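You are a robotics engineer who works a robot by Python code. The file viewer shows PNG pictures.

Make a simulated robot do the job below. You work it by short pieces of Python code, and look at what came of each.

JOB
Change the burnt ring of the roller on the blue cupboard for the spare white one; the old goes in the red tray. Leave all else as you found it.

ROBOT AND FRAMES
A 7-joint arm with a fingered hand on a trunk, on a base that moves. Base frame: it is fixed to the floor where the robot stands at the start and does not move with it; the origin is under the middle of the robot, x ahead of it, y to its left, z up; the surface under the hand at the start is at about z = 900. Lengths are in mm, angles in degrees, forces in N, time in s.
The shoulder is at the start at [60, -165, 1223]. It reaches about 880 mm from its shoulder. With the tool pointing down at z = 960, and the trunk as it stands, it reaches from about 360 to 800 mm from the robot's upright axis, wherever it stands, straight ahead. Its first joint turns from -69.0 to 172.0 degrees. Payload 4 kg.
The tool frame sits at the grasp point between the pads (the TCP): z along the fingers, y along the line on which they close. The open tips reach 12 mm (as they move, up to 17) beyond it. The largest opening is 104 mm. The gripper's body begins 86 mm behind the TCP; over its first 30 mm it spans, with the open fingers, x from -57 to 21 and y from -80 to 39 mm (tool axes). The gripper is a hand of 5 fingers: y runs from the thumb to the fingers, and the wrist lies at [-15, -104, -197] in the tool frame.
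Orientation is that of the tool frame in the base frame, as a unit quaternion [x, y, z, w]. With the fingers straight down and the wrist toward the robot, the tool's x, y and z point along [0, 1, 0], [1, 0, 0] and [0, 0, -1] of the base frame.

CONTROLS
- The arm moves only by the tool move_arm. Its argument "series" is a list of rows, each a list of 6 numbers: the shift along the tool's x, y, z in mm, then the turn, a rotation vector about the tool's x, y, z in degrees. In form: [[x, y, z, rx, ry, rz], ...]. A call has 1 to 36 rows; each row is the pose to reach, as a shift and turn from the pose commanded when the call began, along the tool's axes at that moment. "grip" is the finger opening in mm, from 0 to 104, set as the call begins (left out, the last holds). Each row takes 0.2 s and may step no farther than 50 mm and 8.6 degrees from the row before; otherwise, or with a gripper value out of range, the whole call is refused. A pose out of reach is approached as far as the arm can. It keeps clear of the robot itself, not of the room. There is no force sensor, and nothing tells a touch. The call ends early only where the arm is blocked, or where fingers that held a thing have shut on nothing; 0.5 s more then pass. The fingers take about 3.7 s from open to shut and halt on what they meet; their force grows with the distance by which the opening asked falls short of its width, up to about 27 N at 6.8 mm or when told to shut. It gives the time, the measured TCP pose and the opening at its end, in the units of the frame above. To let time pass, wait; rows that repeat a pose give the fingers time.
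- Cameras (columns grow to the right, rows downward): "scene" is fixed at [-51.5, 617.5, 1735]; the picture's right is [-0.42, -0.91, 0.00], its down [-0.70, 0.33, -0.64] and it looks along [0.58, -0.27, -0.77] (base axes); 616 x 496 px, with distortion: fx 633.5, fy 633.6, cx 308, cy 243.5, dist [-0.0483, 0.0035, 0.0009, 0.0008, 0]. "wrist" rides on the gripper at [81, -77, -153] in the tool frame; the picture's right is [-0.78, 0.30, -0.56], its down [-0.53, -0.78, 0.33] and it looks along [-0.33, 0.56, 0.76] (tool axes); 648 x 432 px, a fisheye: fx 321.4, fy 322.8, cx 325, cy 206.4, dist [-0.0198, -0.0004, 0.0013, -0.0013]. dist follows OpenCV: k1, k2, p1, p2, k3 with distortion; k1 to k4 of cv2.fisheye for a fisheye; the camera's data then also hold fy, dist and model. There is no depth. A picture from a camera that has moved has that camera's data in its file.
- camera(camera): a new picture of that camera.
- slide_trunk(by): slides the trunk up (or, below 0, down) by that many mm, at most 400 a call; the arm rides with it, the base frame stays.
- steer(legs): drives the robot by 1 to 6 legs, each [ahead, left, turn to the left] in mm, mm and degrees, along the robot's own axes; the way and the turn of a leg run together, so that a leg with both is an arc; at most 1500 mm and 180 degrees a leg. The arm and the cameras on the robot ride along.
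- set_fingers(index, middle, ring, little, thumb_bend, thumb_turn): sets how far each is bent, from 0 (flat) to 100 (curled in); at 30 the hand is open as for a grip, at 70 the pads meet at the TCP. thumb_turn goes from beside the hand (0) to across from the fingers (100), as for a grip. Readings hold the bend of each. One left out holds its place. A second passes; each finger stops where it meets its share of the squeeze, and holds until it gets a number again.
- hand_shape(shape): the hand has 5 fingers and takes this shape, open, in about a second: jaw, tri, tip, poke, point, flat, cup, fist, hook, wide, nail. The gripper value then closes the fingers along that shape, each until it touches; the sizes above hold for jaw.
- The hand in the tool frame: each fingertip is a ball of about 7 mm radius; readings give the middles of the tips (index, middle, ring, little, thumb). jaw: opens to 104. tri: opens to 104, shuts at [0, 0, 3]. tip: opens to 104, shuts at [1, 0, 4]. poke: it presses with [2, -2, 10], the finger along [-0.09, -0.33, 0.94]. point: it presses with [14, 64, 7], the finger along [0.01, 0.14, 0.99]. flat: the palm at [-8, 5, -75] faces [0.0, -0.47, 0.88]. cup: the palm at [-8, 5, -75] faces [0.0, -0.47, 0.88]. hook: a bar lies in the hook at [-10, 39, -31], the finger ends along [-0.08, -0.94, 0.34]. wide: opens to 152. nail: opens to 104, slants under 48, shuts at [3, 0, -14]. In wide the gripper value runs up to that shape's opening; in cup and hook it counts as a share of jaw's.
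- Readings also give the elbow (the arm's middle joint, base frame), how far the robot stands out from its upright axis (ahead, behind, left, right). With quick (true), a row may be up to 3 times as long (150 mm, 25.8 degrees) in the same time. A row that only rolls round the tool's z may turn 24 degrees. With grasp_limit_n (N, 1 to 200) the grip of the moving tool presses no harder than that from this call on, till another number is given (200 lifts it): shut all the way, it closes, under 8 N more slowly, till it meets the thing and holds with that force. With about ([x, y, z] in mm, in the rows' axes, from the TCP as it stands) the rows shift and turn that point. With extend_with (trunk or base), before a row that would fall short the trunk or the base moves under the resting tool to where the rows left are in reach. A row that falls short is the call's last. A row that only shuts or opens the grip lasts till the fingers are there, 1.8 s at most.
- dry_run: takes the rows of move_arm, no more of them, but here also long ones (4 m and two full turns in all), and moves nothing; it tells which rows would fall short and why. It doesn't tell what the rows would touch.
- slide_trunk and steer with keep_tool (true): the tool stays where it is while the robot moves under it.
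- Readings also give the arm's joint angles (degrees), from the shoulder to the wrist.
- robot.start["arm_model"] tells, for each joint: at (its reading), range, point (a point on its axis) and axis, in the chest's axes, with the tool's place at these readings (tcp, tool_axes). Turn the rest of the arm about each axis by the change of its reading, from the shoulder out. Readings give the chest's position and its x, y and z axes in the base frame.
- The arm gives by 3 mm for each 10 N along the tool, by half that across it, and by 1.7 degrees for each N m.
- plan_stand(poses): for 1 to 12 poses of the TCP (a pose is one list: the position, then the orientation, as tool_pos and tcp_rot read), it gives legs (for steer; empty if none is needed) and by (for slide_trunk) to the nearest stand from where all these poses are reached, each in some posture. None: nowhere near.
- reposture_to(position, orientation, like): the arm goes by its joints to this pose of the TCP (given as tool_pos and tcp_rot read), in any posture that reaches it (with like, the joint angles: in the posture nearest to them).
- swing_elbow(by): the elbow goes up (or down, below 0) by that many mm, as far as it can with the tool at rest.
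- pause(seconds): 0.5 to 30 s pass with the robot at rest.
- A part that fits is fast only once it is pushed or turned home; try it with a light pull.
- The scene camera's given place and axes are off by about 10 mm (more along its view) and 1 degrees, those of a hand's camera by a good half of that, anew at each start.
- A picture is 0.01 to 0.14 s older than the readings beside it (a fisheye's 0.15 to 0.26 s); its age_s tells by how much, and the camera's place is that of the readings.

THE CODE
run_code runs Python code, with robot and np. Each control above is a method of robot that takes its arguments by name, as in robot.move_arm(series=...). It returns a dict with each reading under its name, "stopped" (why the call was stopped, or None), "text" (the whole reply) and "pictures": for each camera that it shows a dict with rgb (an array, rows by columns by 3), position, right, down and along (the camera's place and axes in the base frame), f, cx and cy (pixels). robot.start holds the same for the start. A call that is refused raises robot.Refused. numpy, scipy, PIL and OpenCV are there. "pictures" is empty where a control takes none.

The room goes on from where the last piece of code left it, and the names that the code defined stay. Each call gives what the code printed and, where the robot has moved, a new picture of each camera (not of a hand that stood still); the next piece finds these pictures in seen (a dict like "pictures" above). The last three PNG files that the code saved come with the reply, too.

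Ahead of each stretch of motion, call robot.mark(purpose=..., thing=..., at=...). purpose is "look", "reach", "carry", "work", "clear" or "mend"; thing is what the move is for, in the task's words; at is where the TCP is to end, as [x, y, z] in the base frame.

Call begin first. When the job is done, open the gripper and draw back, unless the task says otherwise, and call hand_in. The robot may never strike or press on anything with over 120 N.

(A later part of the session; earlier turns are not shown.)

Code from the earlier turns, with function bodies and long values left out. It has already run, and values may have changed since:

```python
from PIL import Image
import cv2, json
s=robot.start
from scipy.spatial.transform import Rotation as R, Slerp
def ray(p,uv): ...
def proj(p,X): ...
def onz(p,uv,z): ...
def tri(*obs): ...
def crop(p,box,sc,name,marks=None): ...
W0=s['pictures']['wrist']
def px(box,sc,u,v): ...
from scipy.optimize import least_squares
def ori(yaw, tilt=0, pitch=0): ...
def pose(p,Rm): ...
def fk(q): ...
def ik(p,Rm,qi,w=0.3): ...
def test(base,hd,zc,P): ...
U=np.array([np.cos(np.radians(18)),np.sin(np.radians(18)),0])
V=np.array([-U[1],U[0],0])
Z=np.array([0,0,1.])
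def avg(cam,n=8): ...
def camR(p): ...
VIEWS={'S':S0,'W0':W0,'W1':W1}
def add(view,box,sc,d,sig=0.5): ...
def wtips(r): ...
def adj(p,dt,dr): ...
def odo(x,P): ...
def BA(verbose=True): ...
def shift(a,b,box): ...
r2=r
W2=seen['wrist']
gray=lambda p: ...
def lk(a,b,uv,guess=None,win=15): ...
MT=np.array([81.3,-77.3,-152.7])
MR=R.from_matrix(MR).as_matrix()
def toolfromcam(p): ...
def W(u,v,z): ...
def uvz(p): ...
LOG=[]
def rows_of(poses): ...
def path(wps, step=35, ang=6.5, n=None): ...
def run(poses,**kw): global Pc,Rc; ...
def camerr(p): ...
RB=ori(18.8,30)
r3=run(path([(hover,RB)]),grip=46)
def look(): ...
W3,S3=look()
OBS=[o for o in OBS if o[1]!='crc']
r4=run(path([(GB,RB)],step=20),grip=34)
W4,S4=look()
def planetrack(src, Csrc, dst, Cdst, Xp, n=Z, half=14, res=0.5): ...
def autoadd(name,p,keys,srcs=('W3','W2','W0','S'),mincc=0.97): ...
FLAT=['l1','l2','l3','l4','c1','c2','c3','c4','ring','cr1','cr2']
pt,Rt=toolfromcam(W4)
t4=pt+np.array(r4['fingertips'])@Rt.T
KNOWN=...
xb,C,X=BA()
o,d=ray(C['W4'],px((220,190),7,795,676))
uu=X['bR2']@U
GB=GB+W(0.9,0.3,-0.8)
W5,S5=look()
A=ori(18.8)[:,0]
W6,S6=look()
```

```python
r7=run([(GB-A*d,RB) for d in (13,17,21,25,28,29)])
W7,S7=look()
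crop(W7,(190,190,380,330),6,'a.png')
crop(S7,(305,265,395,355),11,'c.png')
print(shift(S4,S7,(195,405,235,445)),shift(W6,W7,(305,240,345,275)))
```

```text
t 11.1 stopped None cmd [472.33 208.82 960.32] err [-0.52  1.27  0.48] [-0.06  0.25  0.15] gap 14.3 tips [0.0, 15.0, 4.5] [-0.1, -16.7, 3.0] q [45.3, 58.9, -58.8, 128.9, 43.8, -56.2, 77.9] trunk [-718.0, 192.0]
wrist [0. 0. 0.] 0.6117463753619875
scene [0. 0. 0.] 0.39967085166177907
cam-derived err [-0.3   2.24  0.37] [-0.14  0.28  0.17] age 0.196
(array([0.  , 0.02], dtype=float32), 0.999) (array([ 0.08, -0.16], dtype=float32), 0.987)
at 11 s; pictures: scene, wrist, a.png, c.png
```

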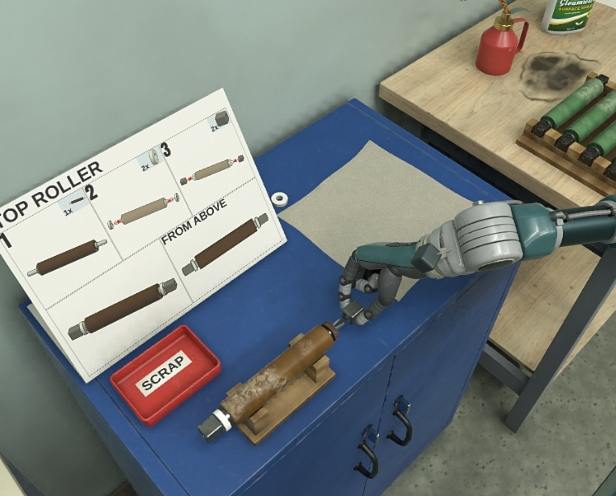

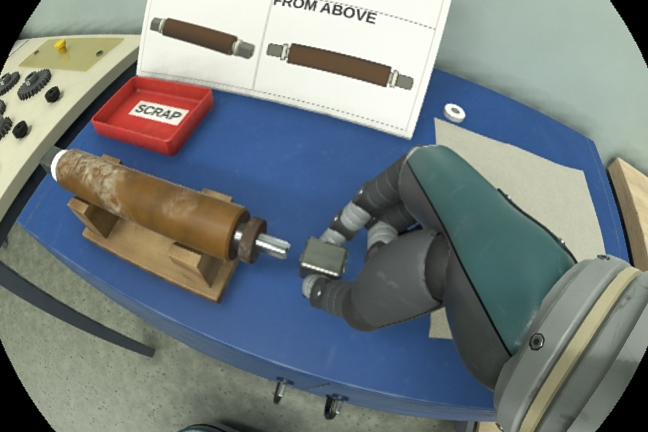

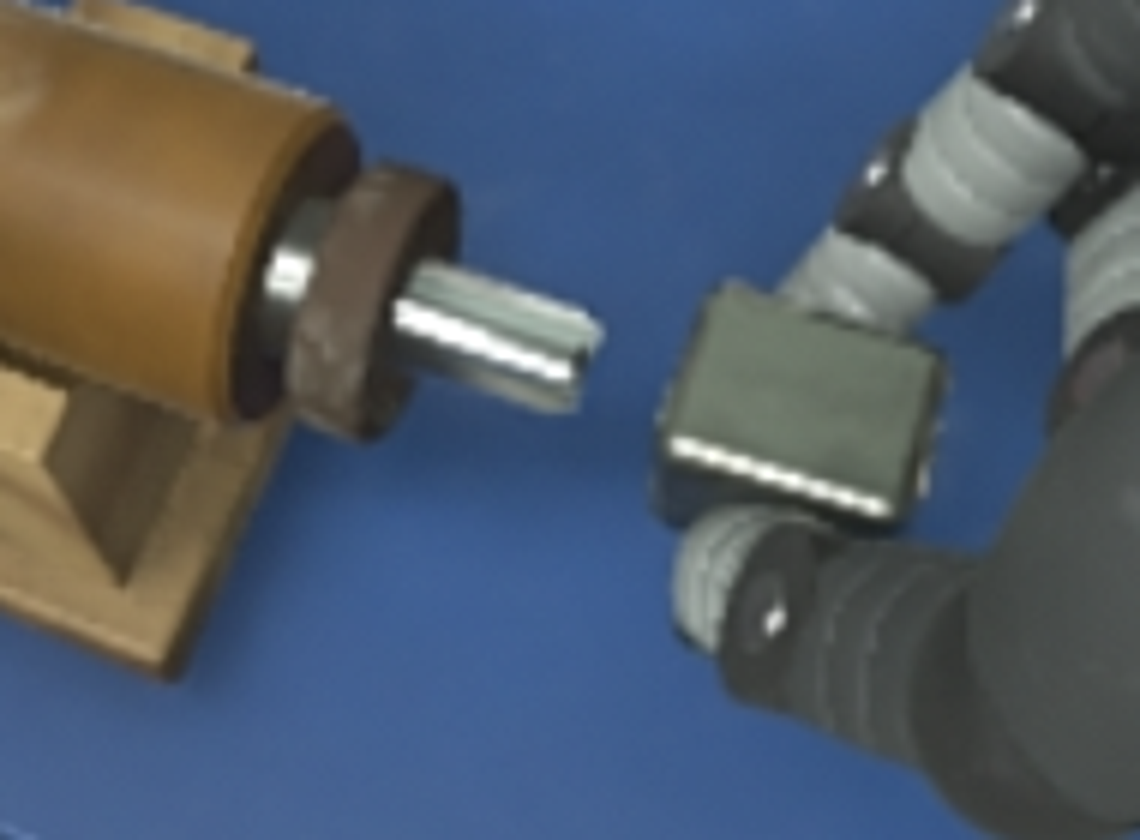

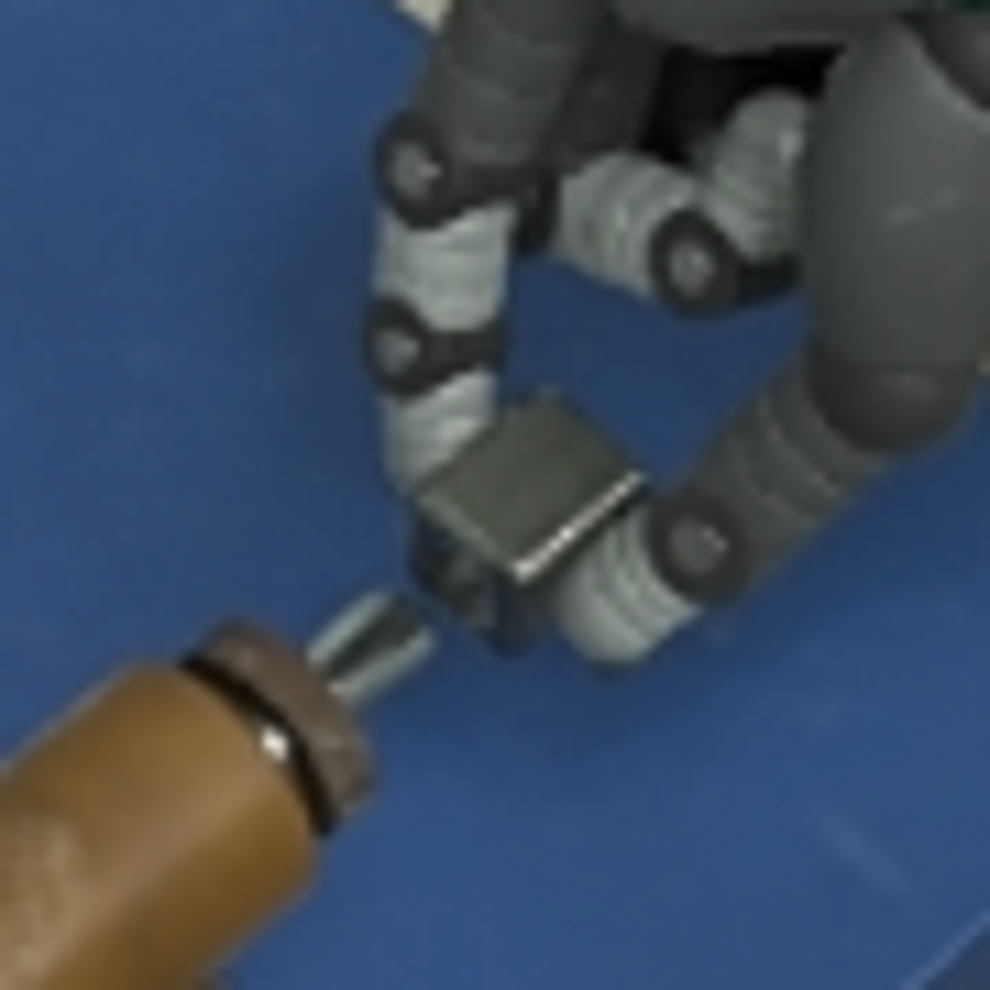

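```python
PK=W(555,200,913.3)
robot.mark(purpose='carry',thing='end block: set it aside on the cupboard',at=PK.tolist())
r8=run(path([(W(500,202,958),RB),(W(553,200,935),RB),(PK+Z*6,RB),(PK,RB)],step=16))
W8,S8=look()
crop(W8,(240,190,400,330),7,'a.png')
crop(S8,(290,240,380,330),11,'c.png')
print(shift(W7,W8,(305,240,345,275)))
```

```text
t 13.4 stopped None cmd [555.  200.  913.3] err [-1.4   0.33  0.3 ] [-0.06  0.25  0.15] gap 14.3 tips [0.0, 15.0, 4.5] [-0.1, -16.7, 3.0] q [46.4, 51.0, -60.3, 109.5, 47.9, -48.4, 65.7] trunk [-718.0, 192.0]
wrist [0. 0. 0.] 0.6624823769242494
scene [0. 0. 0.] 0.3996653967672113
cam-derived err [-1.61  0.85  0.14] [-0.06  0.29  0.1 ] age 0.204
(array([-0.13,  0.02], dtype=float32), 0.99)
at 13 s; pictures: scene, wrist, a.png, c.png
```

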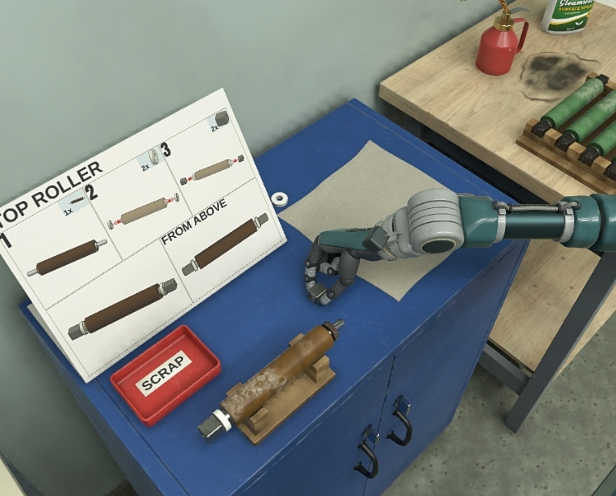

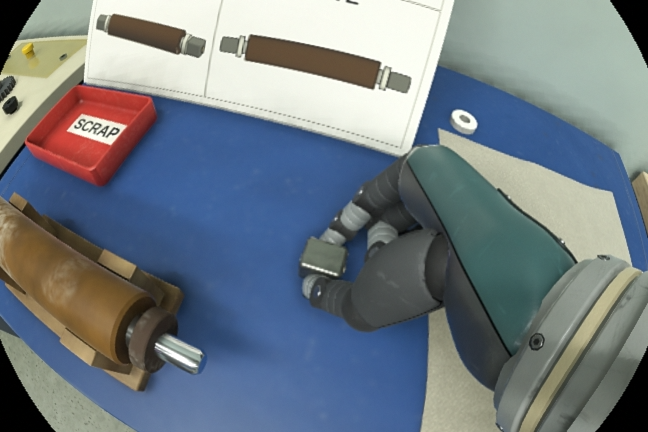

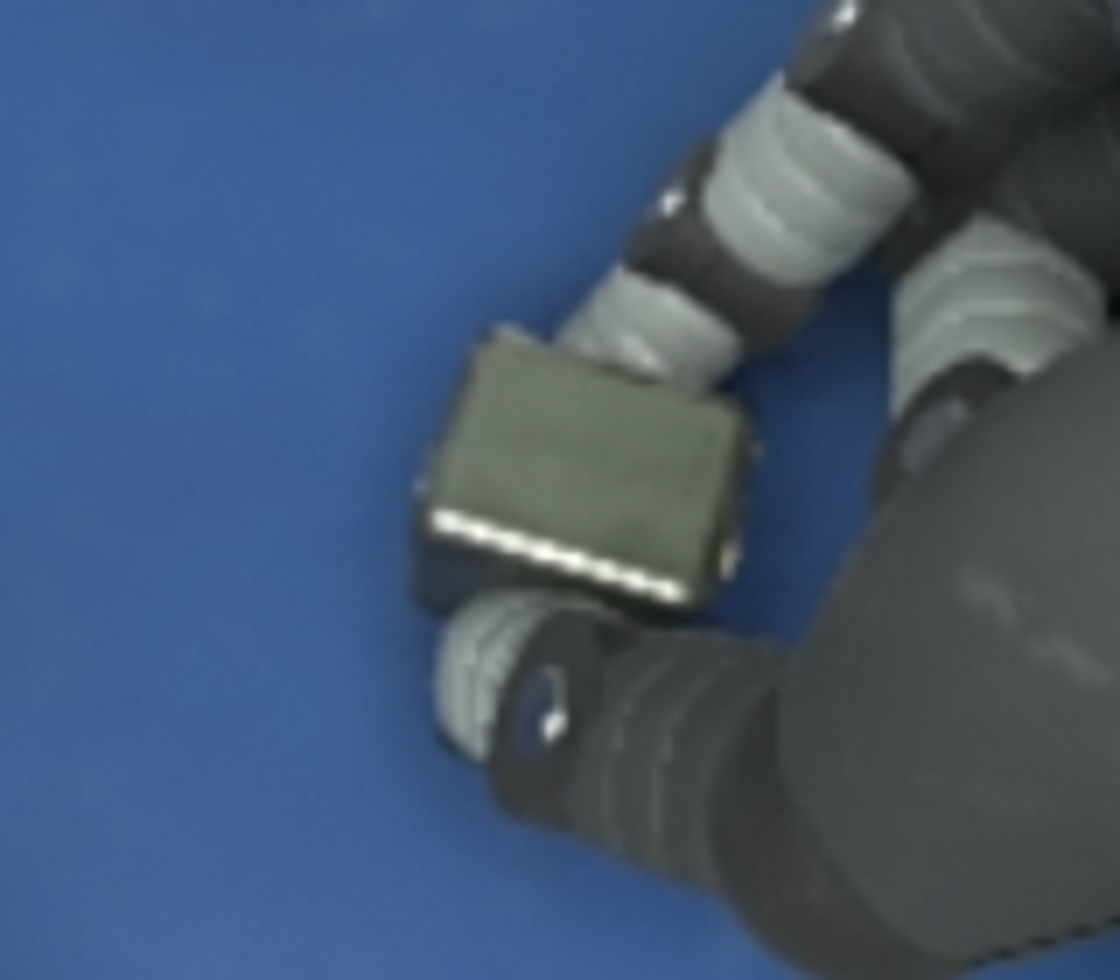

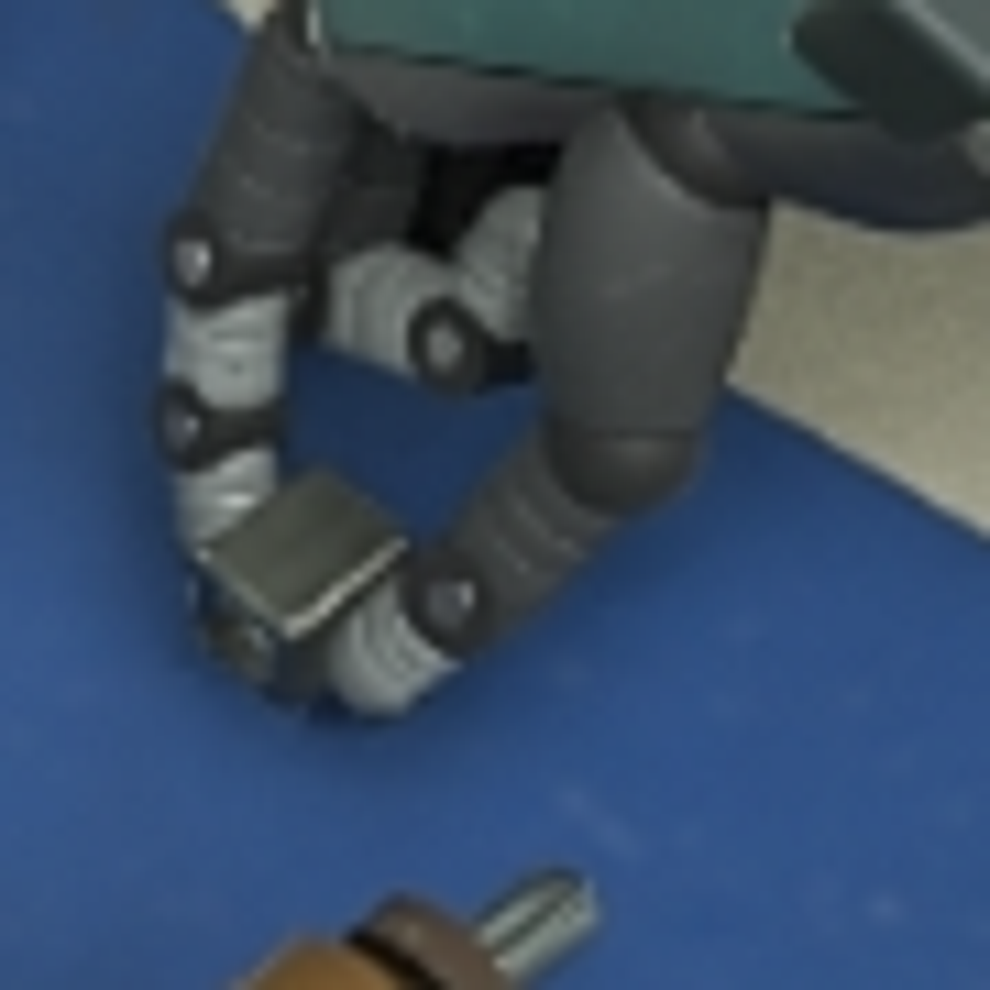

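```python
def fused(p,r,cmd=None):
    # camera data with the pose fused from the readings and the command
    pt,Rt=toolfromcam(p);ps=[pt,np.array(r['tool_pos'])]
    if cmd is not None: ps+= [cmd+W(-0.5,0.5,0.6)]*2
    Rf=R.from_matrix([Rt,R.from_quat(r['tcp_rot']).as_matrix()]).mean().as_matrix();pf=np.mean(ps,0)
    q=dict(p);q['position']=pf+Rf@MT;q['right'],q['down'],q['along']=(Rf@MR).T;q['tp']=pf;q['tR']=Rf
    return q
def cmdof(r):
    for a,b,c in LOG:
        if c is r: return a
VIEWS['W0']=fused(W0,s);VIEWS['W2']=fused(W2,r2);VIEWS['W3']=fused(W3,r3,cmdof(r3)+W(-1.4,1.2,-0.8));VIEWS['W4']=fused(W4,r4,cmdof(r4))
def tipsof(v,r): return VIEWS[v]['tp']+np.array(r['fingertips'])@VIEWS[v]['tR'].T
t3=tipsof('W3',r3);t4=tipsof('W4',r4);t2=tipsof('W2',s)
new=[None]*4+[t2[0],t2[1],t2[2],t3[0],t3[4],t3[0],t3[4],t4[0],t4[4],t4[0],t4[4]]
KNOWN=[k if n is None else (k[0],n,k[2],max(k[3],1.3 if k[0]!='S' else 0.7),k[4]) for k,n in zip(KNOWN,new)]
OBS=[o for o in OBS if not (o[0]=='W4' and o[1]=='cr2')]
FLAT=['l1','l2','l3','l4','c1','c2','c3','c4','ring']
autoadd('W7',fused(W7,r7,cmdof(r7)),FLAT,srcs=('W4','W3','W2','W0'))
autoadd('W8',fused(W8,r8,cmdof(r8)),FLAT,srcs=('W4','W3','W2','W0'))
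crop(W8,(80,230,230,400),6,'a.png',marks=proj(adj(VIEWS['W8'],xb[6:9],xb[9:12]),[X[k] for k in ('crb','crb2','cr2')]))
crop(W8,(390,90,500,170),10,'b.png')
```

```text
l1 W4 [ 0.1 -0.4] 0.99; l2 W4 [-0.  -0.2] 0.982; l3 W4 [-0.2 -0.1] 0.989; l4 W4 [ 0.1 -0.2] 0.989; c1 W0 [ 0.6 -0. ] 0.993; c2 W4 [-0.4 -1.5] 0.995; c4 W3 [ 0.9 -0.6] 0.997; ring W4 [-0.4 -1. ] 0.99; 
l1 W4 [ 3.3 -1.7] 0.992; l4 W4 [ 2.9 -1.5] 0.974; c1 W0 [ 3.4 -0.8] 0.998; c2 W4 [ 0.1 -2.7] 0.987; ring W4 [ 1.6 -2.2] 0.97;
at 13 s; pictures: a.png, b.png
```

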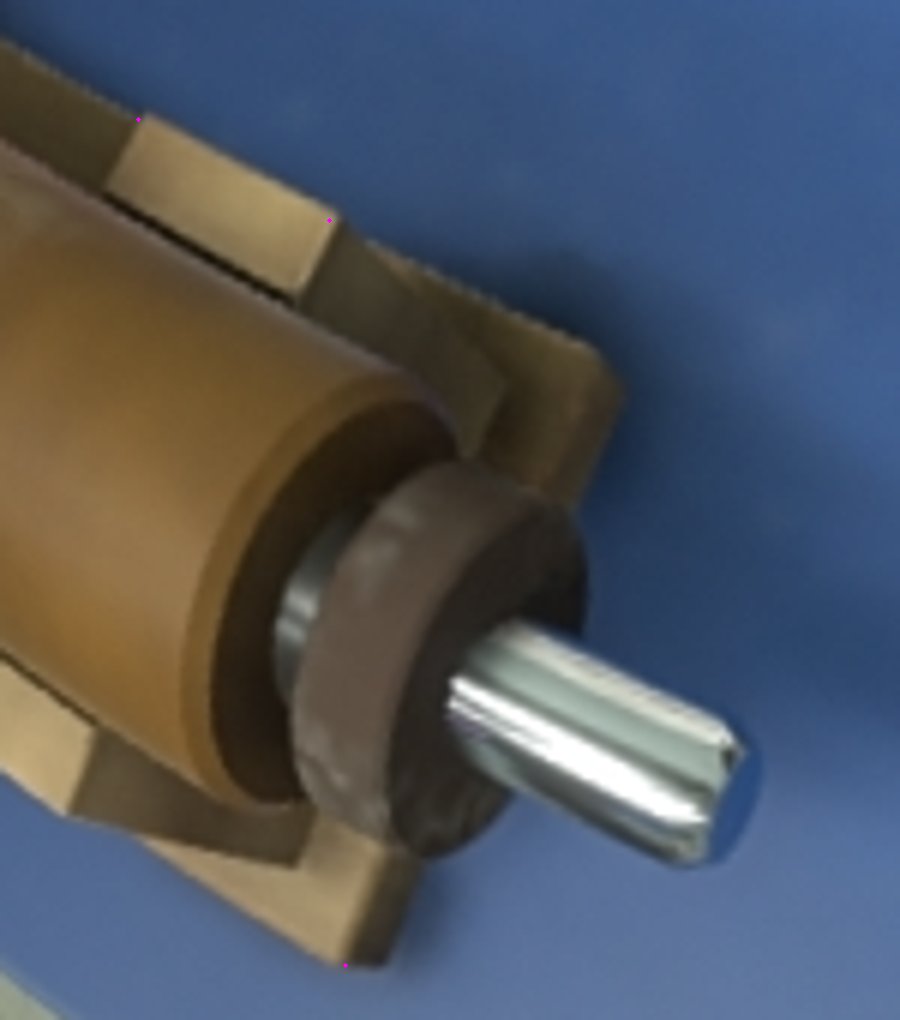

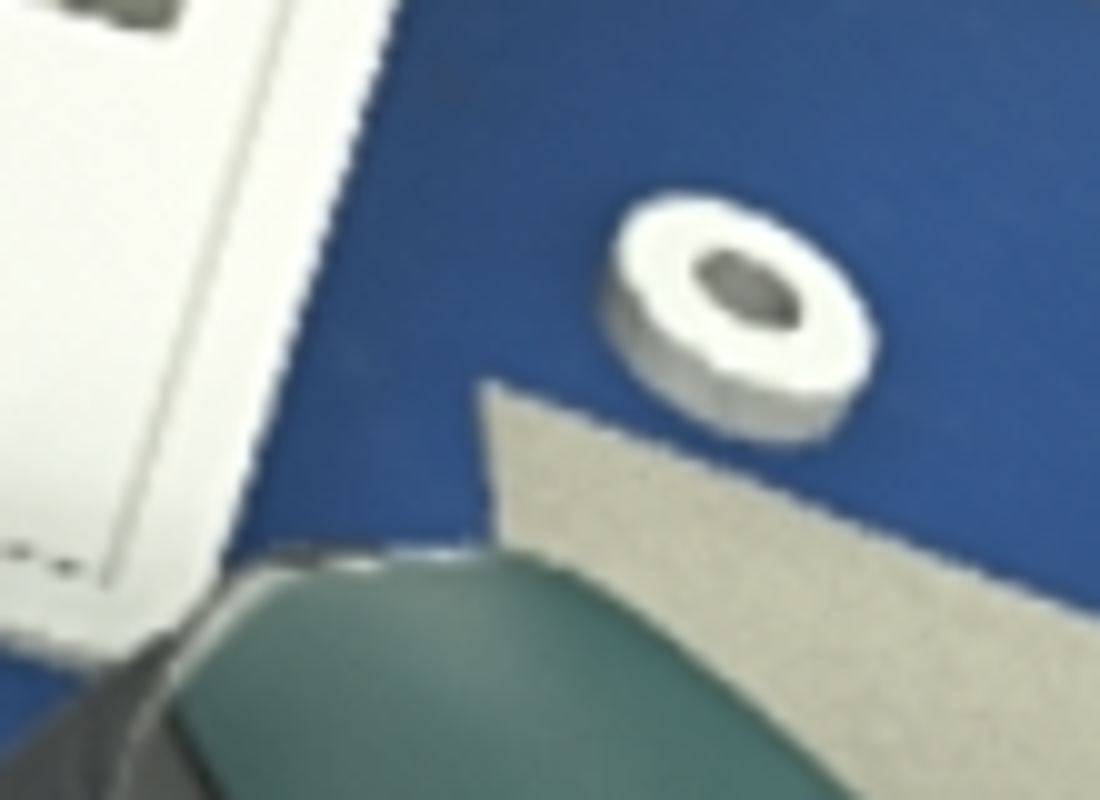

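```python
add('W8',(80,230),6,{'crb':(149,113),'crb2':(340,212),'cr2':(340,965)},0.6)
xb,C,X=BA()
for v in ('W4','W7','W8'): print(uvz(VIEWS[v]['tp']))
```

```text
S {}
W0 {}
W2 {}
W3 {'sheetL': (0.8, 0.6), 'c2': (-0.9, -0.2)}
W4 {'c1': (1.1, 0.7)}
W7 {}
W8 {'l1': (-0.7, 0.4)}
known S [0.48 1.4 ]
known S [-1.61 -0.26]
known S [-0.44  0.94]
known S [-1.95 -1.17]
known W2 [-0.4   0.59]
known W2 [-0.32 -1.42]
known W2 [-0.55  0.24]
known S [1.02 0.92]
known S [ 1.11 -0.57]
known W3 [-1.09  1.6 ]
known W3 [0.37 1.3 ]
known S [-0.11  0.4 ]
known S [-0.12 -0.69]
known W4 [-0.14 -2.24]
known W4 [-0.26 -1.52]
scene [-3.37 -2.6  19.24 -0.46  0.01 -0.34] wrist [-2.87 -1.24 -4.2  -0.84  1.02  0.62] sd [0.59 0.72 1.07 0.17 0.16 0.18] top 898.2256485102422 1.3731542390278062 odo [-3.87 -2.37 -0.07]
[[-0.07 -0.02 -0.01  0.01  0.    0.  ]
 [-0.08  0.11 -0.44 -0.01 -0.05  0.01]
 [ 0.43 -0.64  0.62  0.14  0.08 -0.03]
 [ 0.16 -0.12 -0.12 -0.    0.06  0.01]
 [ 0.02  0.11  0.06 -0.02  0.04  0.04]
 [-0.53  0.47 -0.08 -0.13 -0.15 -0.02]]
bL1 [308.29 603.03 966.9 ] uv [479.55 478.25] [1.15 1.17 1.9 ]
bL2 [291.02 597.2  965.78] uv [461.32 478.05] [1.12 1.15 1.87]
bR1 [386.9  365.84 967.03] uv [481.02 228.38] [0.77 0.42 1.48]
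bR2 [368.9  360.57 967.34] uv [462.27 228.93] [0.69 0.42 1.46]
bR3 [362.07 382.06 966.94] uv [462.41 251.47] [0.67 0.45 1.37]
c1 [648.38 354.88 899.05] uv [726.31 137.15] [1.83 1.09 1.56]
c2 [753.74 115.31 899.38] uv [ 752.49 -123.25] [2.04 2.13 1.53]
c3 [508.78  12.01 899.16] uv [ 487.58 -145.8 ] [1.73 1.86 1.62]
c4 [403.39 251.95 899.37] uv [461.5  114.96] [0.83 0.79 1.64]
cr1 [282.05 541.84 908.84] uv [435.68 428.17] [1.01 0.98 1.54]
cr2 [328.63 399.09 909.66] uv [435.87 278.  ] [0.73 0.59 1.35]
cra [343.91 554.12 952.61] uv [498.31 420.72] [1.02 0.9  1.41]
cra2 [351.2  531.71 952.58] uv [498.32 397.16] [0.97 0.82 1.4 ]
crb [378.41 448.93 952.72] uv [498.62 310.03] [0.74 0.56 1.11]
crb2 [385.96 426.29 953.06] uv [498.8  286.15] [0.7  0.51 1.13]
k1 [882.64  80.18 898.21] uv [ 864.22 -196.49] [2.82 2.69 1.66]
k2 [454.22 -61.52 897.65] uv [ 412.98 -198.87] [1.93 2.09 1.67]
l1 [436.72 663.49 901.06] uv [620.38 496.06] [1.54 1.28 1.43]
l2 [461.56 586.19 900.7 ] uv [620.12 414.87] [1.37 0.99 1.42]
l3 [436.35 577.56 900.95] uv [593.46 414.45] [1.27 0.95 1.39]
l4 [411.59 655.5  900.34] uv [594.   496.23] [1.45 1.22 1.39]
ring [677.78 337.19 905.37] uv [748.8  111.24] [2.05 1.2  1.65]
sheet [587.24 361.48 900.18] uv [670.2  162.32] [1.57 1.08 1.58]
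sheetL [465.26 727.27 901.18] uv [667.23 547.9 ] [1.94 1.58 1.73]
sheetT [ 717.47  403.92 1138.32] uv [807.17 162.44] [3.34 1.38 1.85]
tab [903.77   7.02 897.94] uv [ 861.7 -272.6] [3.69 3.17 2.61]
[470.56 237.71 961.84]
[471.88 209.94 960.83]
[554.   200.55 913.71]
at 13 s; pictures: none, as the robot has not moved
```

```python
PK=PK-Z*1.3
r9=run([(PK,RB)]);W9,S9=look();print(shift(W8,W9,(305,240,345,275)))
robot.mark(purpose='clear',thing='end block',at=(PK+Z*45).tolist())
r10=run([(PK,RB)],grip=44)
W10,S10=look()
crop(W10,(240,190,400,330),7,'a.png')
crop(S10,(290,240,380,330),11,'c.png')
print(shift(W8,W10,(305,240,345,275)),shift(S8,S10,(308,283,328,300)))
```

```text
t 13.7 stopped None cmd [555. 200. 912.] err [0.85 0.13 1.6 ] [-0.06  0.25  0.15] gap 14.3 tips [0.0, 15.0, 4.5] [-0.1, -16.7, 3.0] q [46.3, 51.0, -60.3, 109.4, 47.8, -48.3, 65.7] trunk [-718.0, 192.0]
wrist [0. 0. 0.] 0.5747980490778845
scene [0. 0. 0.] 0.40118731235162686
cam-derived err [-0.09  0.35  1.15] [-0.09  0.23  0.13] age 0.186
(array([-0.01, -0.02], dtype=float32), 1.0)
t 15.4 stopped None cmd [555. 200. 912.] err [0.85 0.13 1.8 ] [-0.06  0.25  0.15] gap 43.2 tips [-0.7, 29.2, 3.4] [0.3, -29.2, 2.9] q [46.3, 51.0, -60.3, 109.4, 47.8, -48.4, 65.7] trunk [-718.0, 192.0]
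wrist [0. 0. 0.] 6.702202765393995
scene [0. 0. 0.] 0.39994686932690965
cam-derived err [-0.03  0.44  1.46] [-0.09  0.23  0.12] age 0.213
Traceback (most recent call last):
  File "code29", line 9, in <module>
    print(shift(W8,W10,(305,240,345,275)),shift(S8,S10,(308,283,328,300)))
                                          ~~~~~^^^^^^^^^^^^^^^^^^^^^^^^^^
  File "code13", line 6, in shift
    cc,w=cv2.findTransformECC(g(a),g(b),w,cv2.MOTION_TRANSLATION,(3,100,1e-6),None,3);return w[:,2],round(cc,3)
         ~~~~~~~~~~~~~~~~~~~~^^^^^^^^^^^^^^^^^^^^^^^^^^^^^^^^^^^^^^^^^^^^^^^^^^^^^^^^
cv2.error: OpenCV(4.12.0) /io/opencv/modules/video/src/ecc.cpp:589: error: (-7:Iterations do not converge) The algorithm stopped before its convergence. The correlation is going to be minimized. Images may be uncorrelated or non-overlapped in function 'findTransformECC'
at 15 s; pictures: scene, wrist, a.png, c.png
```

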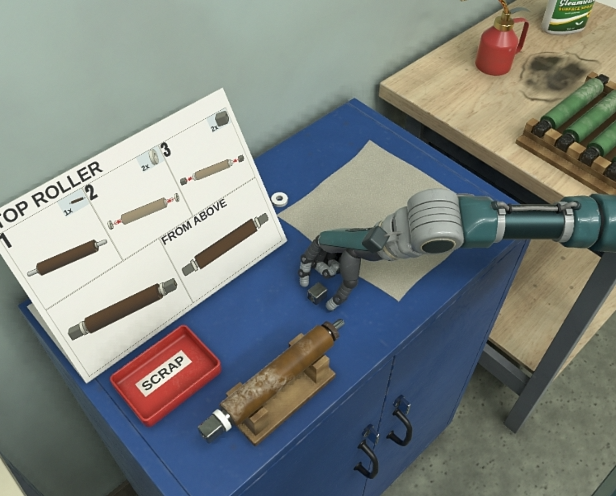

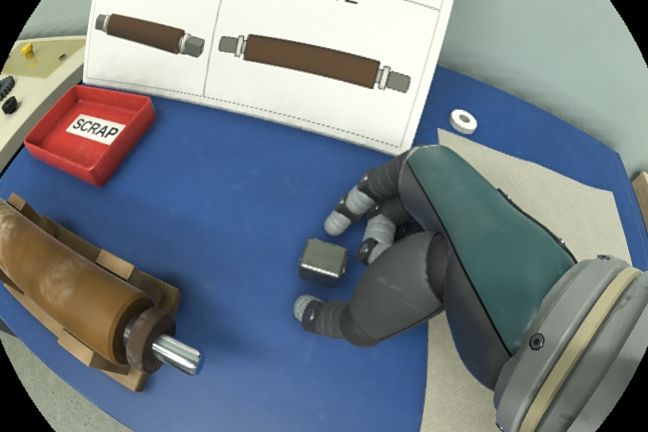

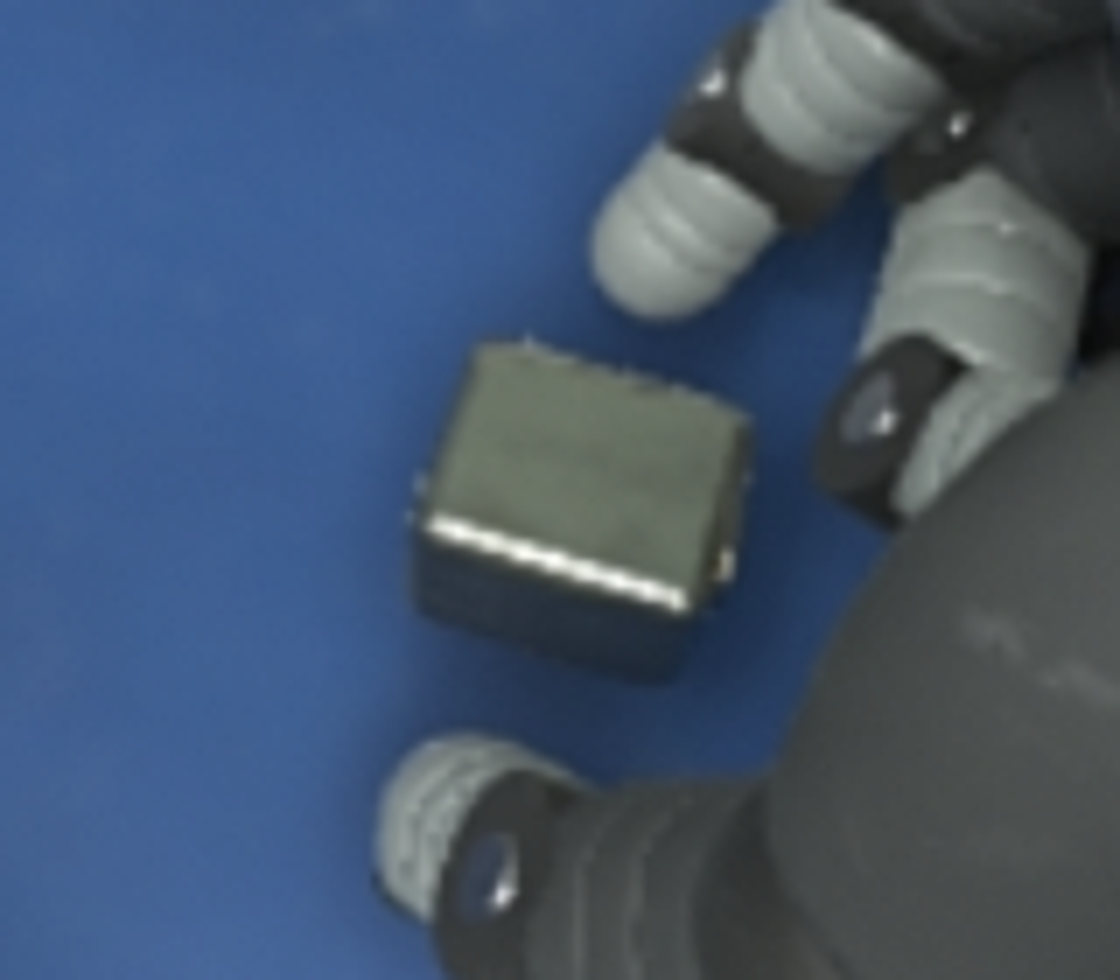

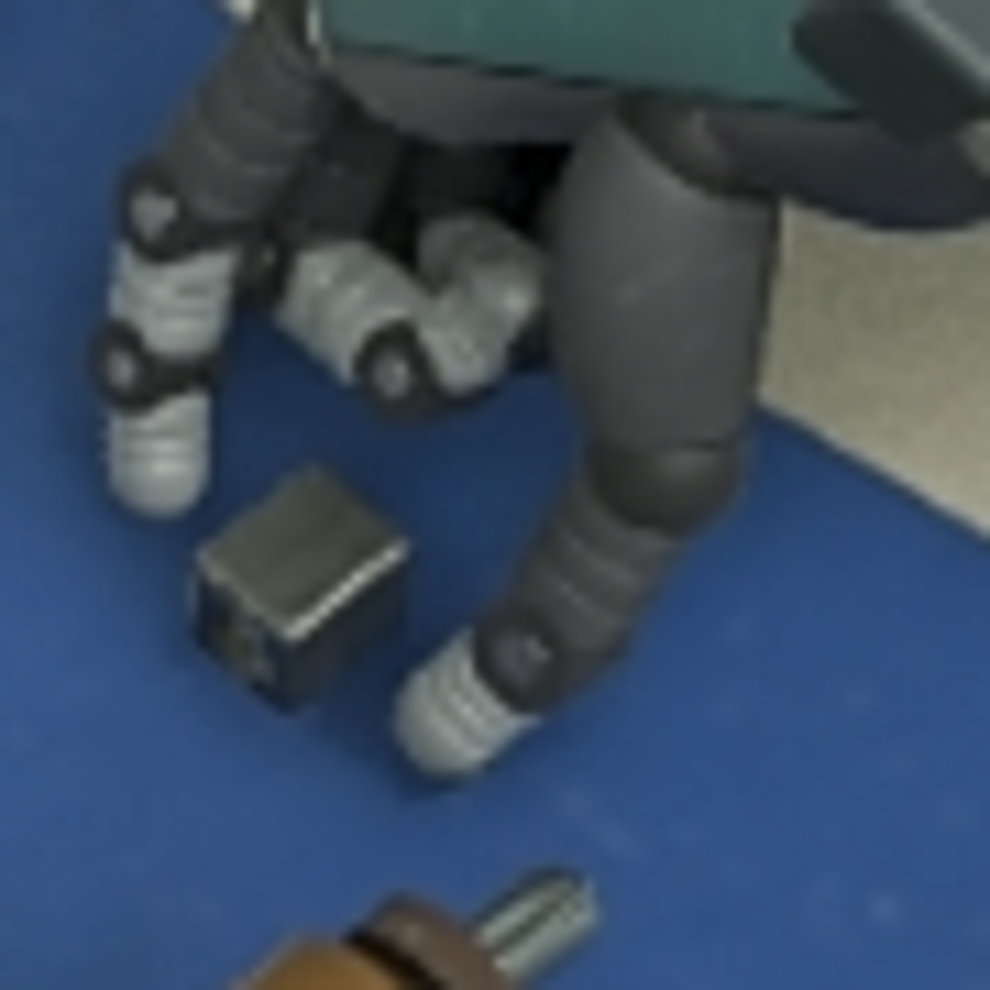

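```python
from scipy.ndimage import map_coordinates, gaussian_filter1d
def basis(a):
    e1=np.cross(a,Z if abs(a[2])<.9 else U);e1/=np.linalg.norm(e1);return e1,np.cross(e1,a)
def circ(c,a,r,n=72):
    e1,e2=basis(a);t=np.linspace(0,2*np.pi,n,endpoint=False)[:,None]
    return c+r*(np.cos(t)*e1+np.sin(t)*e2),-np.sin(t)*e1+np.cos(t)*e2
def sil(c0,c1,r,o,n=12):
    a=(c1-c0)/np.linalg.norm(c1-c0);w=o-c0;w=w-a*(w@a);D=np.linalg.norm(w);w/=D;b=np.cross(a,w);cs=r/D;sn=np.sqrt(1-cs*cs)
    t=np.linspace(0.12,0.88,n)[:,None]
    return np.vstack([c0+t*(c1-c0)+r*(cs*w+sg*sn*b) for sg in (1,-1)]),np.tile(a,(2*n,1))
def hidden(Pn,o,solids,eps=0.25):
    d=o-Pn;d/=np.linalg.norm(d,axis=1)[:,None];Q=Pn[:,None]+d[:,None]*np.arange(0,90,0.4)[None,:,None];h=np.zeros(len(Pn),bool)
    for so in solids:
        c0,c1,r=so[1:4];L=np.linalg.norm(c1-c0);a=(c1-c0)/L;t=(Q-c0)@a
        if so[0]=='cap': h|=(np.linalg.norm(Q-c0-np.clip(t,0,L)[...,None]*a,axis=2)<r).any(1)
        else:
            rad=np.linalg.norm(Q-c0-t[...,None]*a,axis=2);ri=so[4]+eps if len(so)>4 else -1
            h|=((rad<r-eps)&(rad>ri)&(t>eps)&(t<L-eps)).any(1)
    return h
def edges(p,uv,nr,rng):
    t=np.arange(-rng-2,rng+2.01,0.25);q=uv[:,None]+nr[:,None]*t[None,:,None]
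    if '_sp' not in p or p['_sp'][0] is not p['rgb']:
        from scipy.ndimage import spline_filter
        p['_sp']=(p['rgb'],[spline_filter(p['rgb'][...,k].astype(float)) for k in range(3)])
    pr=np.stack([map_coordinates(c,[q[...,1],q[...,0]],order=3,prefilter=False) for c in p['_sp'][1]],-1)
    g=np.linalg.norm(gaussian_filter1d(pr,2.2,axis=1,order=1),axis=2)*4
    i=np.argmax(g*np.exp(-(t/(1.3*rng))**2)*(abs(t)<=rng),1);k=np.arange(len(i))
    for _ in range(4):
        i=np.clip(i+(g[k,i+1]>g[k,i])*1-(g[k,i-1]>g[k,i])*1,1,len(t)-2)
    a,b,c=g[k,i-1],g[k,i],g[k,i+1];off=t[i]+0.25*np.clip(0.5*(a-c)/(a-2*b+c-1e-9),-1,1)
    return off,(b>5)&(b>=a)&(b>=c)&(abs(off)<=rng)
def efit(model,x0,sig,cams,rngs=(3,2,1.5,1.2),show=None,prior=None):
    # model(x,i,campos) -> (points, tangents, solids)
    x=np.array(x0,float);prior=np.array(x0 if prior is None else prior,float)
    for rng in rngs:
        D=[]
        for i,c in enumerate(cams):
            Pn,T,so=model(x,i,c['position']);uv=proj(c,Pn);tg=proj(c,Pn+0.01*T)-uv;tg/=np.linalg.norm(tg,axis=1)[:,None];nr=tg[:,::-1]*[1,-1]
            off,ok=edges(c,uv,nr,rng);ok&=~hidden(Pn,c['position'],so);D.append((uv+nr*off[:,None],nr,ok))
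        def f(y):
            return np.concatenate([((proj(c,model(y,i,c['position'])[0])-e)*nr).sum(1)[ok]/0.3 for i,(c,(e,nr,ok)) in enumerate(zip(cams,D))]+[(y-prior)/sig])
        def rho(z):
            m=len(z)-len(x);o=np.vstack([z,np.ones_like(z),np.zeros_like(z)]);t=1+z[:m];o[0,:m]=np.log(t);o[1,:m]=1/t;o[2,:m]=-1/t**2;return o
        o=least_squares(f,x,loss=rho,x_scale=np.minimum(sig,1));x=o.x
    sd=np.sqrt(np.diag(np.linalg.pinv(o.jac.T@o.jac)))
    print('fit',x,'sd',sd,'n',[int(d[2].sum()) for d in D],'med',round(np.median(abs(o.fun[:-len(x)]))*.3,2))
    if show:
        ims=[]
        for i,(c,(e,nr,ok)) in enumerate(zip(cams,D)):
            uv=proj(c,model(x,i,c['position'])[0]);ce=(uv.max(0)+uv.min(0))/2;h=int((uv.max(0)-uv.min(0)).max()*.6+4);box=(int(ce[0])-h,int(ce[1])-h,int(ce[0])+h,int(ce[1])+h);sc=640/(2*h)
            a=np.array(Image.fromarray(c['rgb']).crop(box).resize((640,640),Image.BICUBIC))
            for pts,col in ((e[ok],(0,255,0)),(uv[ok],(255,0,255))):
                for u,v in pts: cv2.circle(a,(int((u+.5-box[0])*sc),int((v+.5-box[1])*sc)),2,col,-1)
            ims.append(a)
        if len(ims)>2:
            if len(ims)%2: ims.append(ims[0]*0)
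            out=np.vstack([np.hstack(ims[k:k+2]) for k in range(0,len(ims),2)])
        else: out=np.hstack(ims)
        Image.fromarray(out).save(show)
    return x
def cat(L): return np.vstack([l[0] for l in L]),np.vstack([l[1] for l in L])
def m_old(x,i,o):
    c=W(*x[:3]);Rr,t,ra,La=x[3:7]   # c: middle of the ring's outer face
    L=[circ(c,A,Rr),circ(c+A*t,A,Rr),sil(c,c+A*t,Rr,o,5),sil(c,c-A*La,ra,o),circ(c-A*La,A,ra,24),circ(c,A,ra,24)]
    return *cat(L),[('cyl',c,c+A*t,Rr),('cyl',c+A,c-A*La,ra),('cyl',c+A*(t+6),c+A*150,19)]
xo=efit(m_old,[471.7,252.7,957.2,15,8,5.7,19],[3,3,3,2,2,2,3],[C['W7'],C['W8'],dict(C['S'],rgb=S8['rgb'])],show='a.png')
def m_flat(x,i,o):
    c=W(*x[:3]);Rr,t,rh=x[3:6]
    return *cat([circ(c,Z,Rr),circ(c-Z*t,Z,Rr),circ(c,Z,rh,36),sil(c,c-Z*t,Rr,o,4)]),[('cyl',c,c-Z*t,Rr,rh)]
xn=efit(m_flat,[748.8,111.2,906,15,8,6],[3,3,3,2,2,2],[C['W7'],C['W8'],C['W4'],C['W0']],show='b.png')
```

```text
fit [470.67 253.33 958.13  14.03   7.88   5.05  19.91] sd [0.03 0.04 0.09 0.03 0.05 0.03 0.07] n [152, 156, 115] med 0.25
fit [748.44 110.14 904.71  14.7    7.3    5.87] sd [0.13 0.05 0.1  0.05 0.11 0.08] n [151, 150, 151, 149] med 0.25
at 15 s; pictures: a.png, b.png
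```

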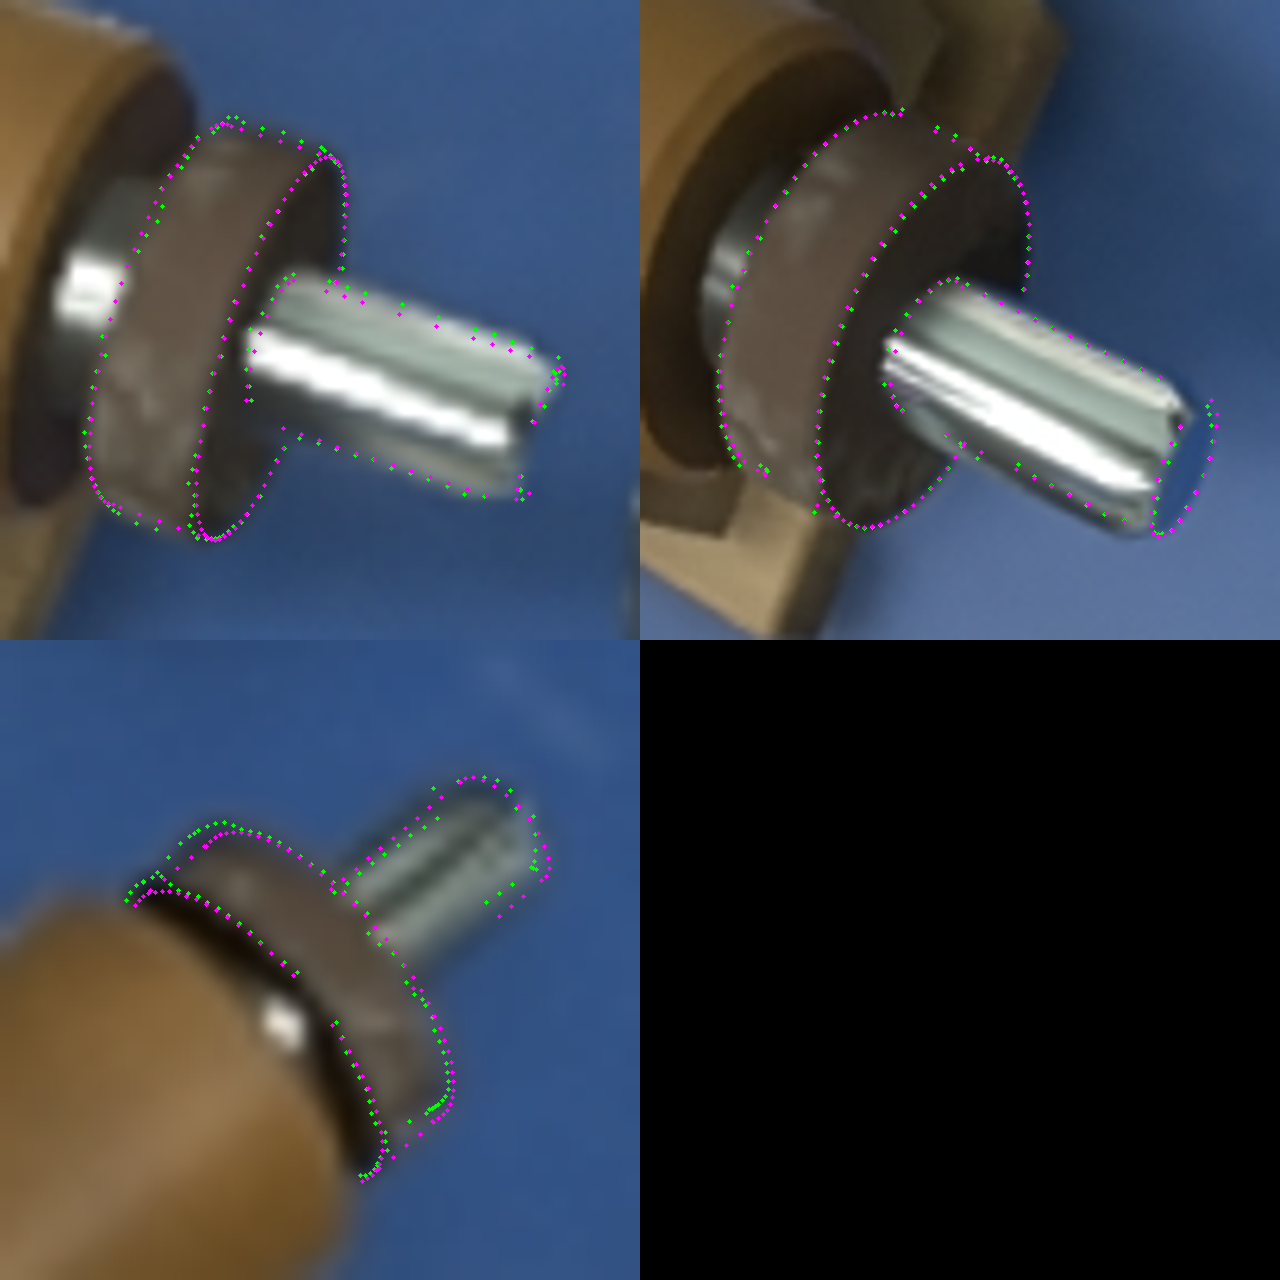

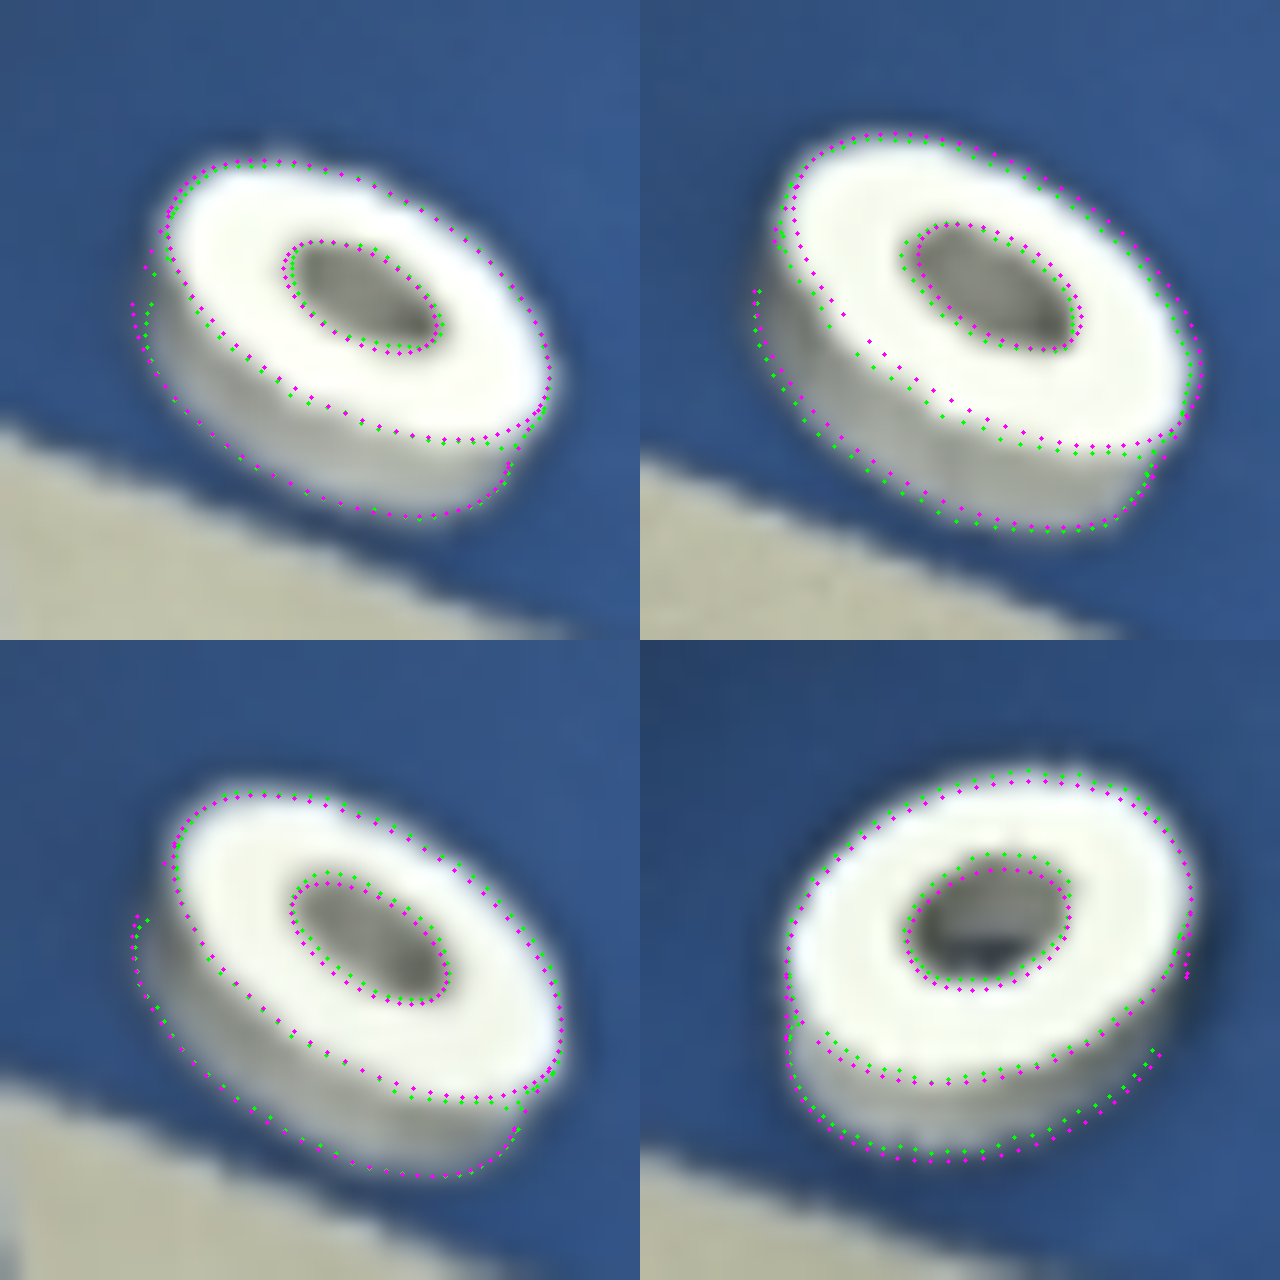

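```python
autoadd('W10',fused(W10,r10,cmdof(r10)),FLAT,srcs=('W8','W4','W3','W2','W0'))
C10=adj(VIEWS['W10'],xb[6:9],xb[9:12]);v=VIEWS['W10']
Xd,e=tri((C10,px((240,190),7,868,412)),(C['S'],px((290,240),11,393,372)));print(v['tR'].T@(Xd-v['tp']),e)
for a,b in (((661,250),(158,467)),((468,826),(450,718))):
    Xd,e=tri((C10,px((240,190),7,*a)),(C['S'],px((290,240),11,*b)));print(v['tR'].T@(Xd-v['tp']),e)
P2={'old':(W(471,254,959),ori(18.8,60)),'tray':(W(606,450,920),ori(30,0)),'tray2':(W(606,450,920),ori(40,-10))}
for ps in (70,85,100,115): P2['pick%d'%ps]=(W(748.5,110.5,909),ori(18+ps,-30))
test([-81.5,264],17.6,1222.3,P2)
```

```text
l1 W8 [ 2.8 -2.8] 0.992; l4 W8 [ 2.4 -2.8] 0.991; c1 W8 [ 1.8 -2.9] 0.995; c2 W8 [ 1. -3.] 0.998; ring W8 [ 1.6 -3.2] 0.994; 
[ -2.09   1.66 -31.48] [0.2, 0.2]
[-0.6  28.45  5.27] [0.3, 0.3]
[  0.29 -30.73   4.42] [0.3, 0.3]
   old [ 19.  53. -40. 121.  56. -29.  67.] 0.0 margin 23.0 elbow [ 184. -101. 1027.]
   tray [ 74.   2. -86.  75.  40. -71.  65.] 0.0 margin 25.0 elbow [ 332.  230. 1129.]
   tray2 [ 74.   0. -87.  73.  39. -73.  53.] 0.0 margin 23.0 elbow [ 328.  243. 1132.]
   pick70 [ 61.  32. -57.  60.  77. -47. -66.] 0.0 margin 55.0 elbow [ 326.   51. 1090.]
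   pick85 [ 65.  30. -60.  49.  97. -54. -93.] 0.0 margin 47.0 elbow [ 336.   64. 1106.]
   pick100 [  67.   20.  -41.   30.   89.  -72. -118.] 0.0 margin 28.0 elbow [ 343.  119. 1109.]
   pick115 [  78.   14.  -85.    7.  133.  -80. -142.] 17.1 margin 5.0 elbow [ 353.  164. 1155.]
at 15 s; pictures: none, as the robot has not moved
```

```python
for a,b in ((W8,W9),(W9,W10)):
    print([shift(a,b,bx)[0] for bx in ((20,80,160,190),(90,250,210,390),(440,100,490,140),(210,20,420,100))])
print([shift(S8,S9,bx)[0] for bx in ((315,228,400,260),(400,190,470,250))],[shift(S9,S10,bx)[0] for bx in ((400,190,470,250),)])
print(proj(C['S'],W(555,200,1000))-proj(C['S'],W(555,200,1001.3)))
for p_ in (W(471,250,958),X['l2'],X['ring']): print(proj(C['W8'],p_+Z*1.3)-proj(C['W8'],p_))
```

```text
[array([-0.62,  0.18], dtype=float32), array([-1.23,  0.4 ], dtype=float32), array([-0.29, -0.06], dtype=float32), array([-0.6 , -0.07], dtype=float32)]
[array([-0.55, -0.17], dtype=float32), array([-1.07,  0.17], dtype=float32), array([-0.09, -0.2 ], dtype=float32), array([-0.3 , -0.39], dtype=float32)]
[array([-0.08, -0.09], dtype=float32), array([-0.12, -0.04], dtype=float32)] [array([-0.11,  0.07], dtype=float32)]
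[[-0.02  0.55]]
[[-1.07 -0.48]]
[[-0.42 -0.98]]
[[ 0.47 -0.92]]
at 15 s; pictures: none, as the robot has not moved
```

```python
RR=ori(18.8,58)
GO=W(471.2,256.8,957.2)-RR@np.array([0,-0.7,3.8])
robot.mark(purpose='reach',thing='burnt ring',at=GO.tolist())
r11=run(path([(W(554,193,942),ori(18.8,33)),(W(515,205,980),ori(18.8,47)),(GO-RR[:,2]*30,RR),(GO,RR)],step=25))
W11,S11=look()
crop(W11,(240,190,400,330),7,'a.png')
crop(S11,(300,270,390,360),11,'c.png')
```

```text
t 17.6 stopped None cmd [471.94 253.59 959.21] err [-1.19  0.48  2.99] [ 0.19  0.08 -0.19] gap 43.4 tips [-0.7, 29.2, 3.4] [0.3, -29.2, 2.9] q [29.2, 57.1, -51.5, 122.6, 48.2, -26.9, 78.9] trunk [-718.0, 192.0]
wrist [0. 0. 0.] 1.0453758478128334
scene [0. 0. 0.] 0.4000641495601173
cam-derived err [0.9  1.71 1.42] [ 0.14  0.08 -0.24] age 0.204
at 18 s; pictures: scene, wrist, a.png, c.png
```

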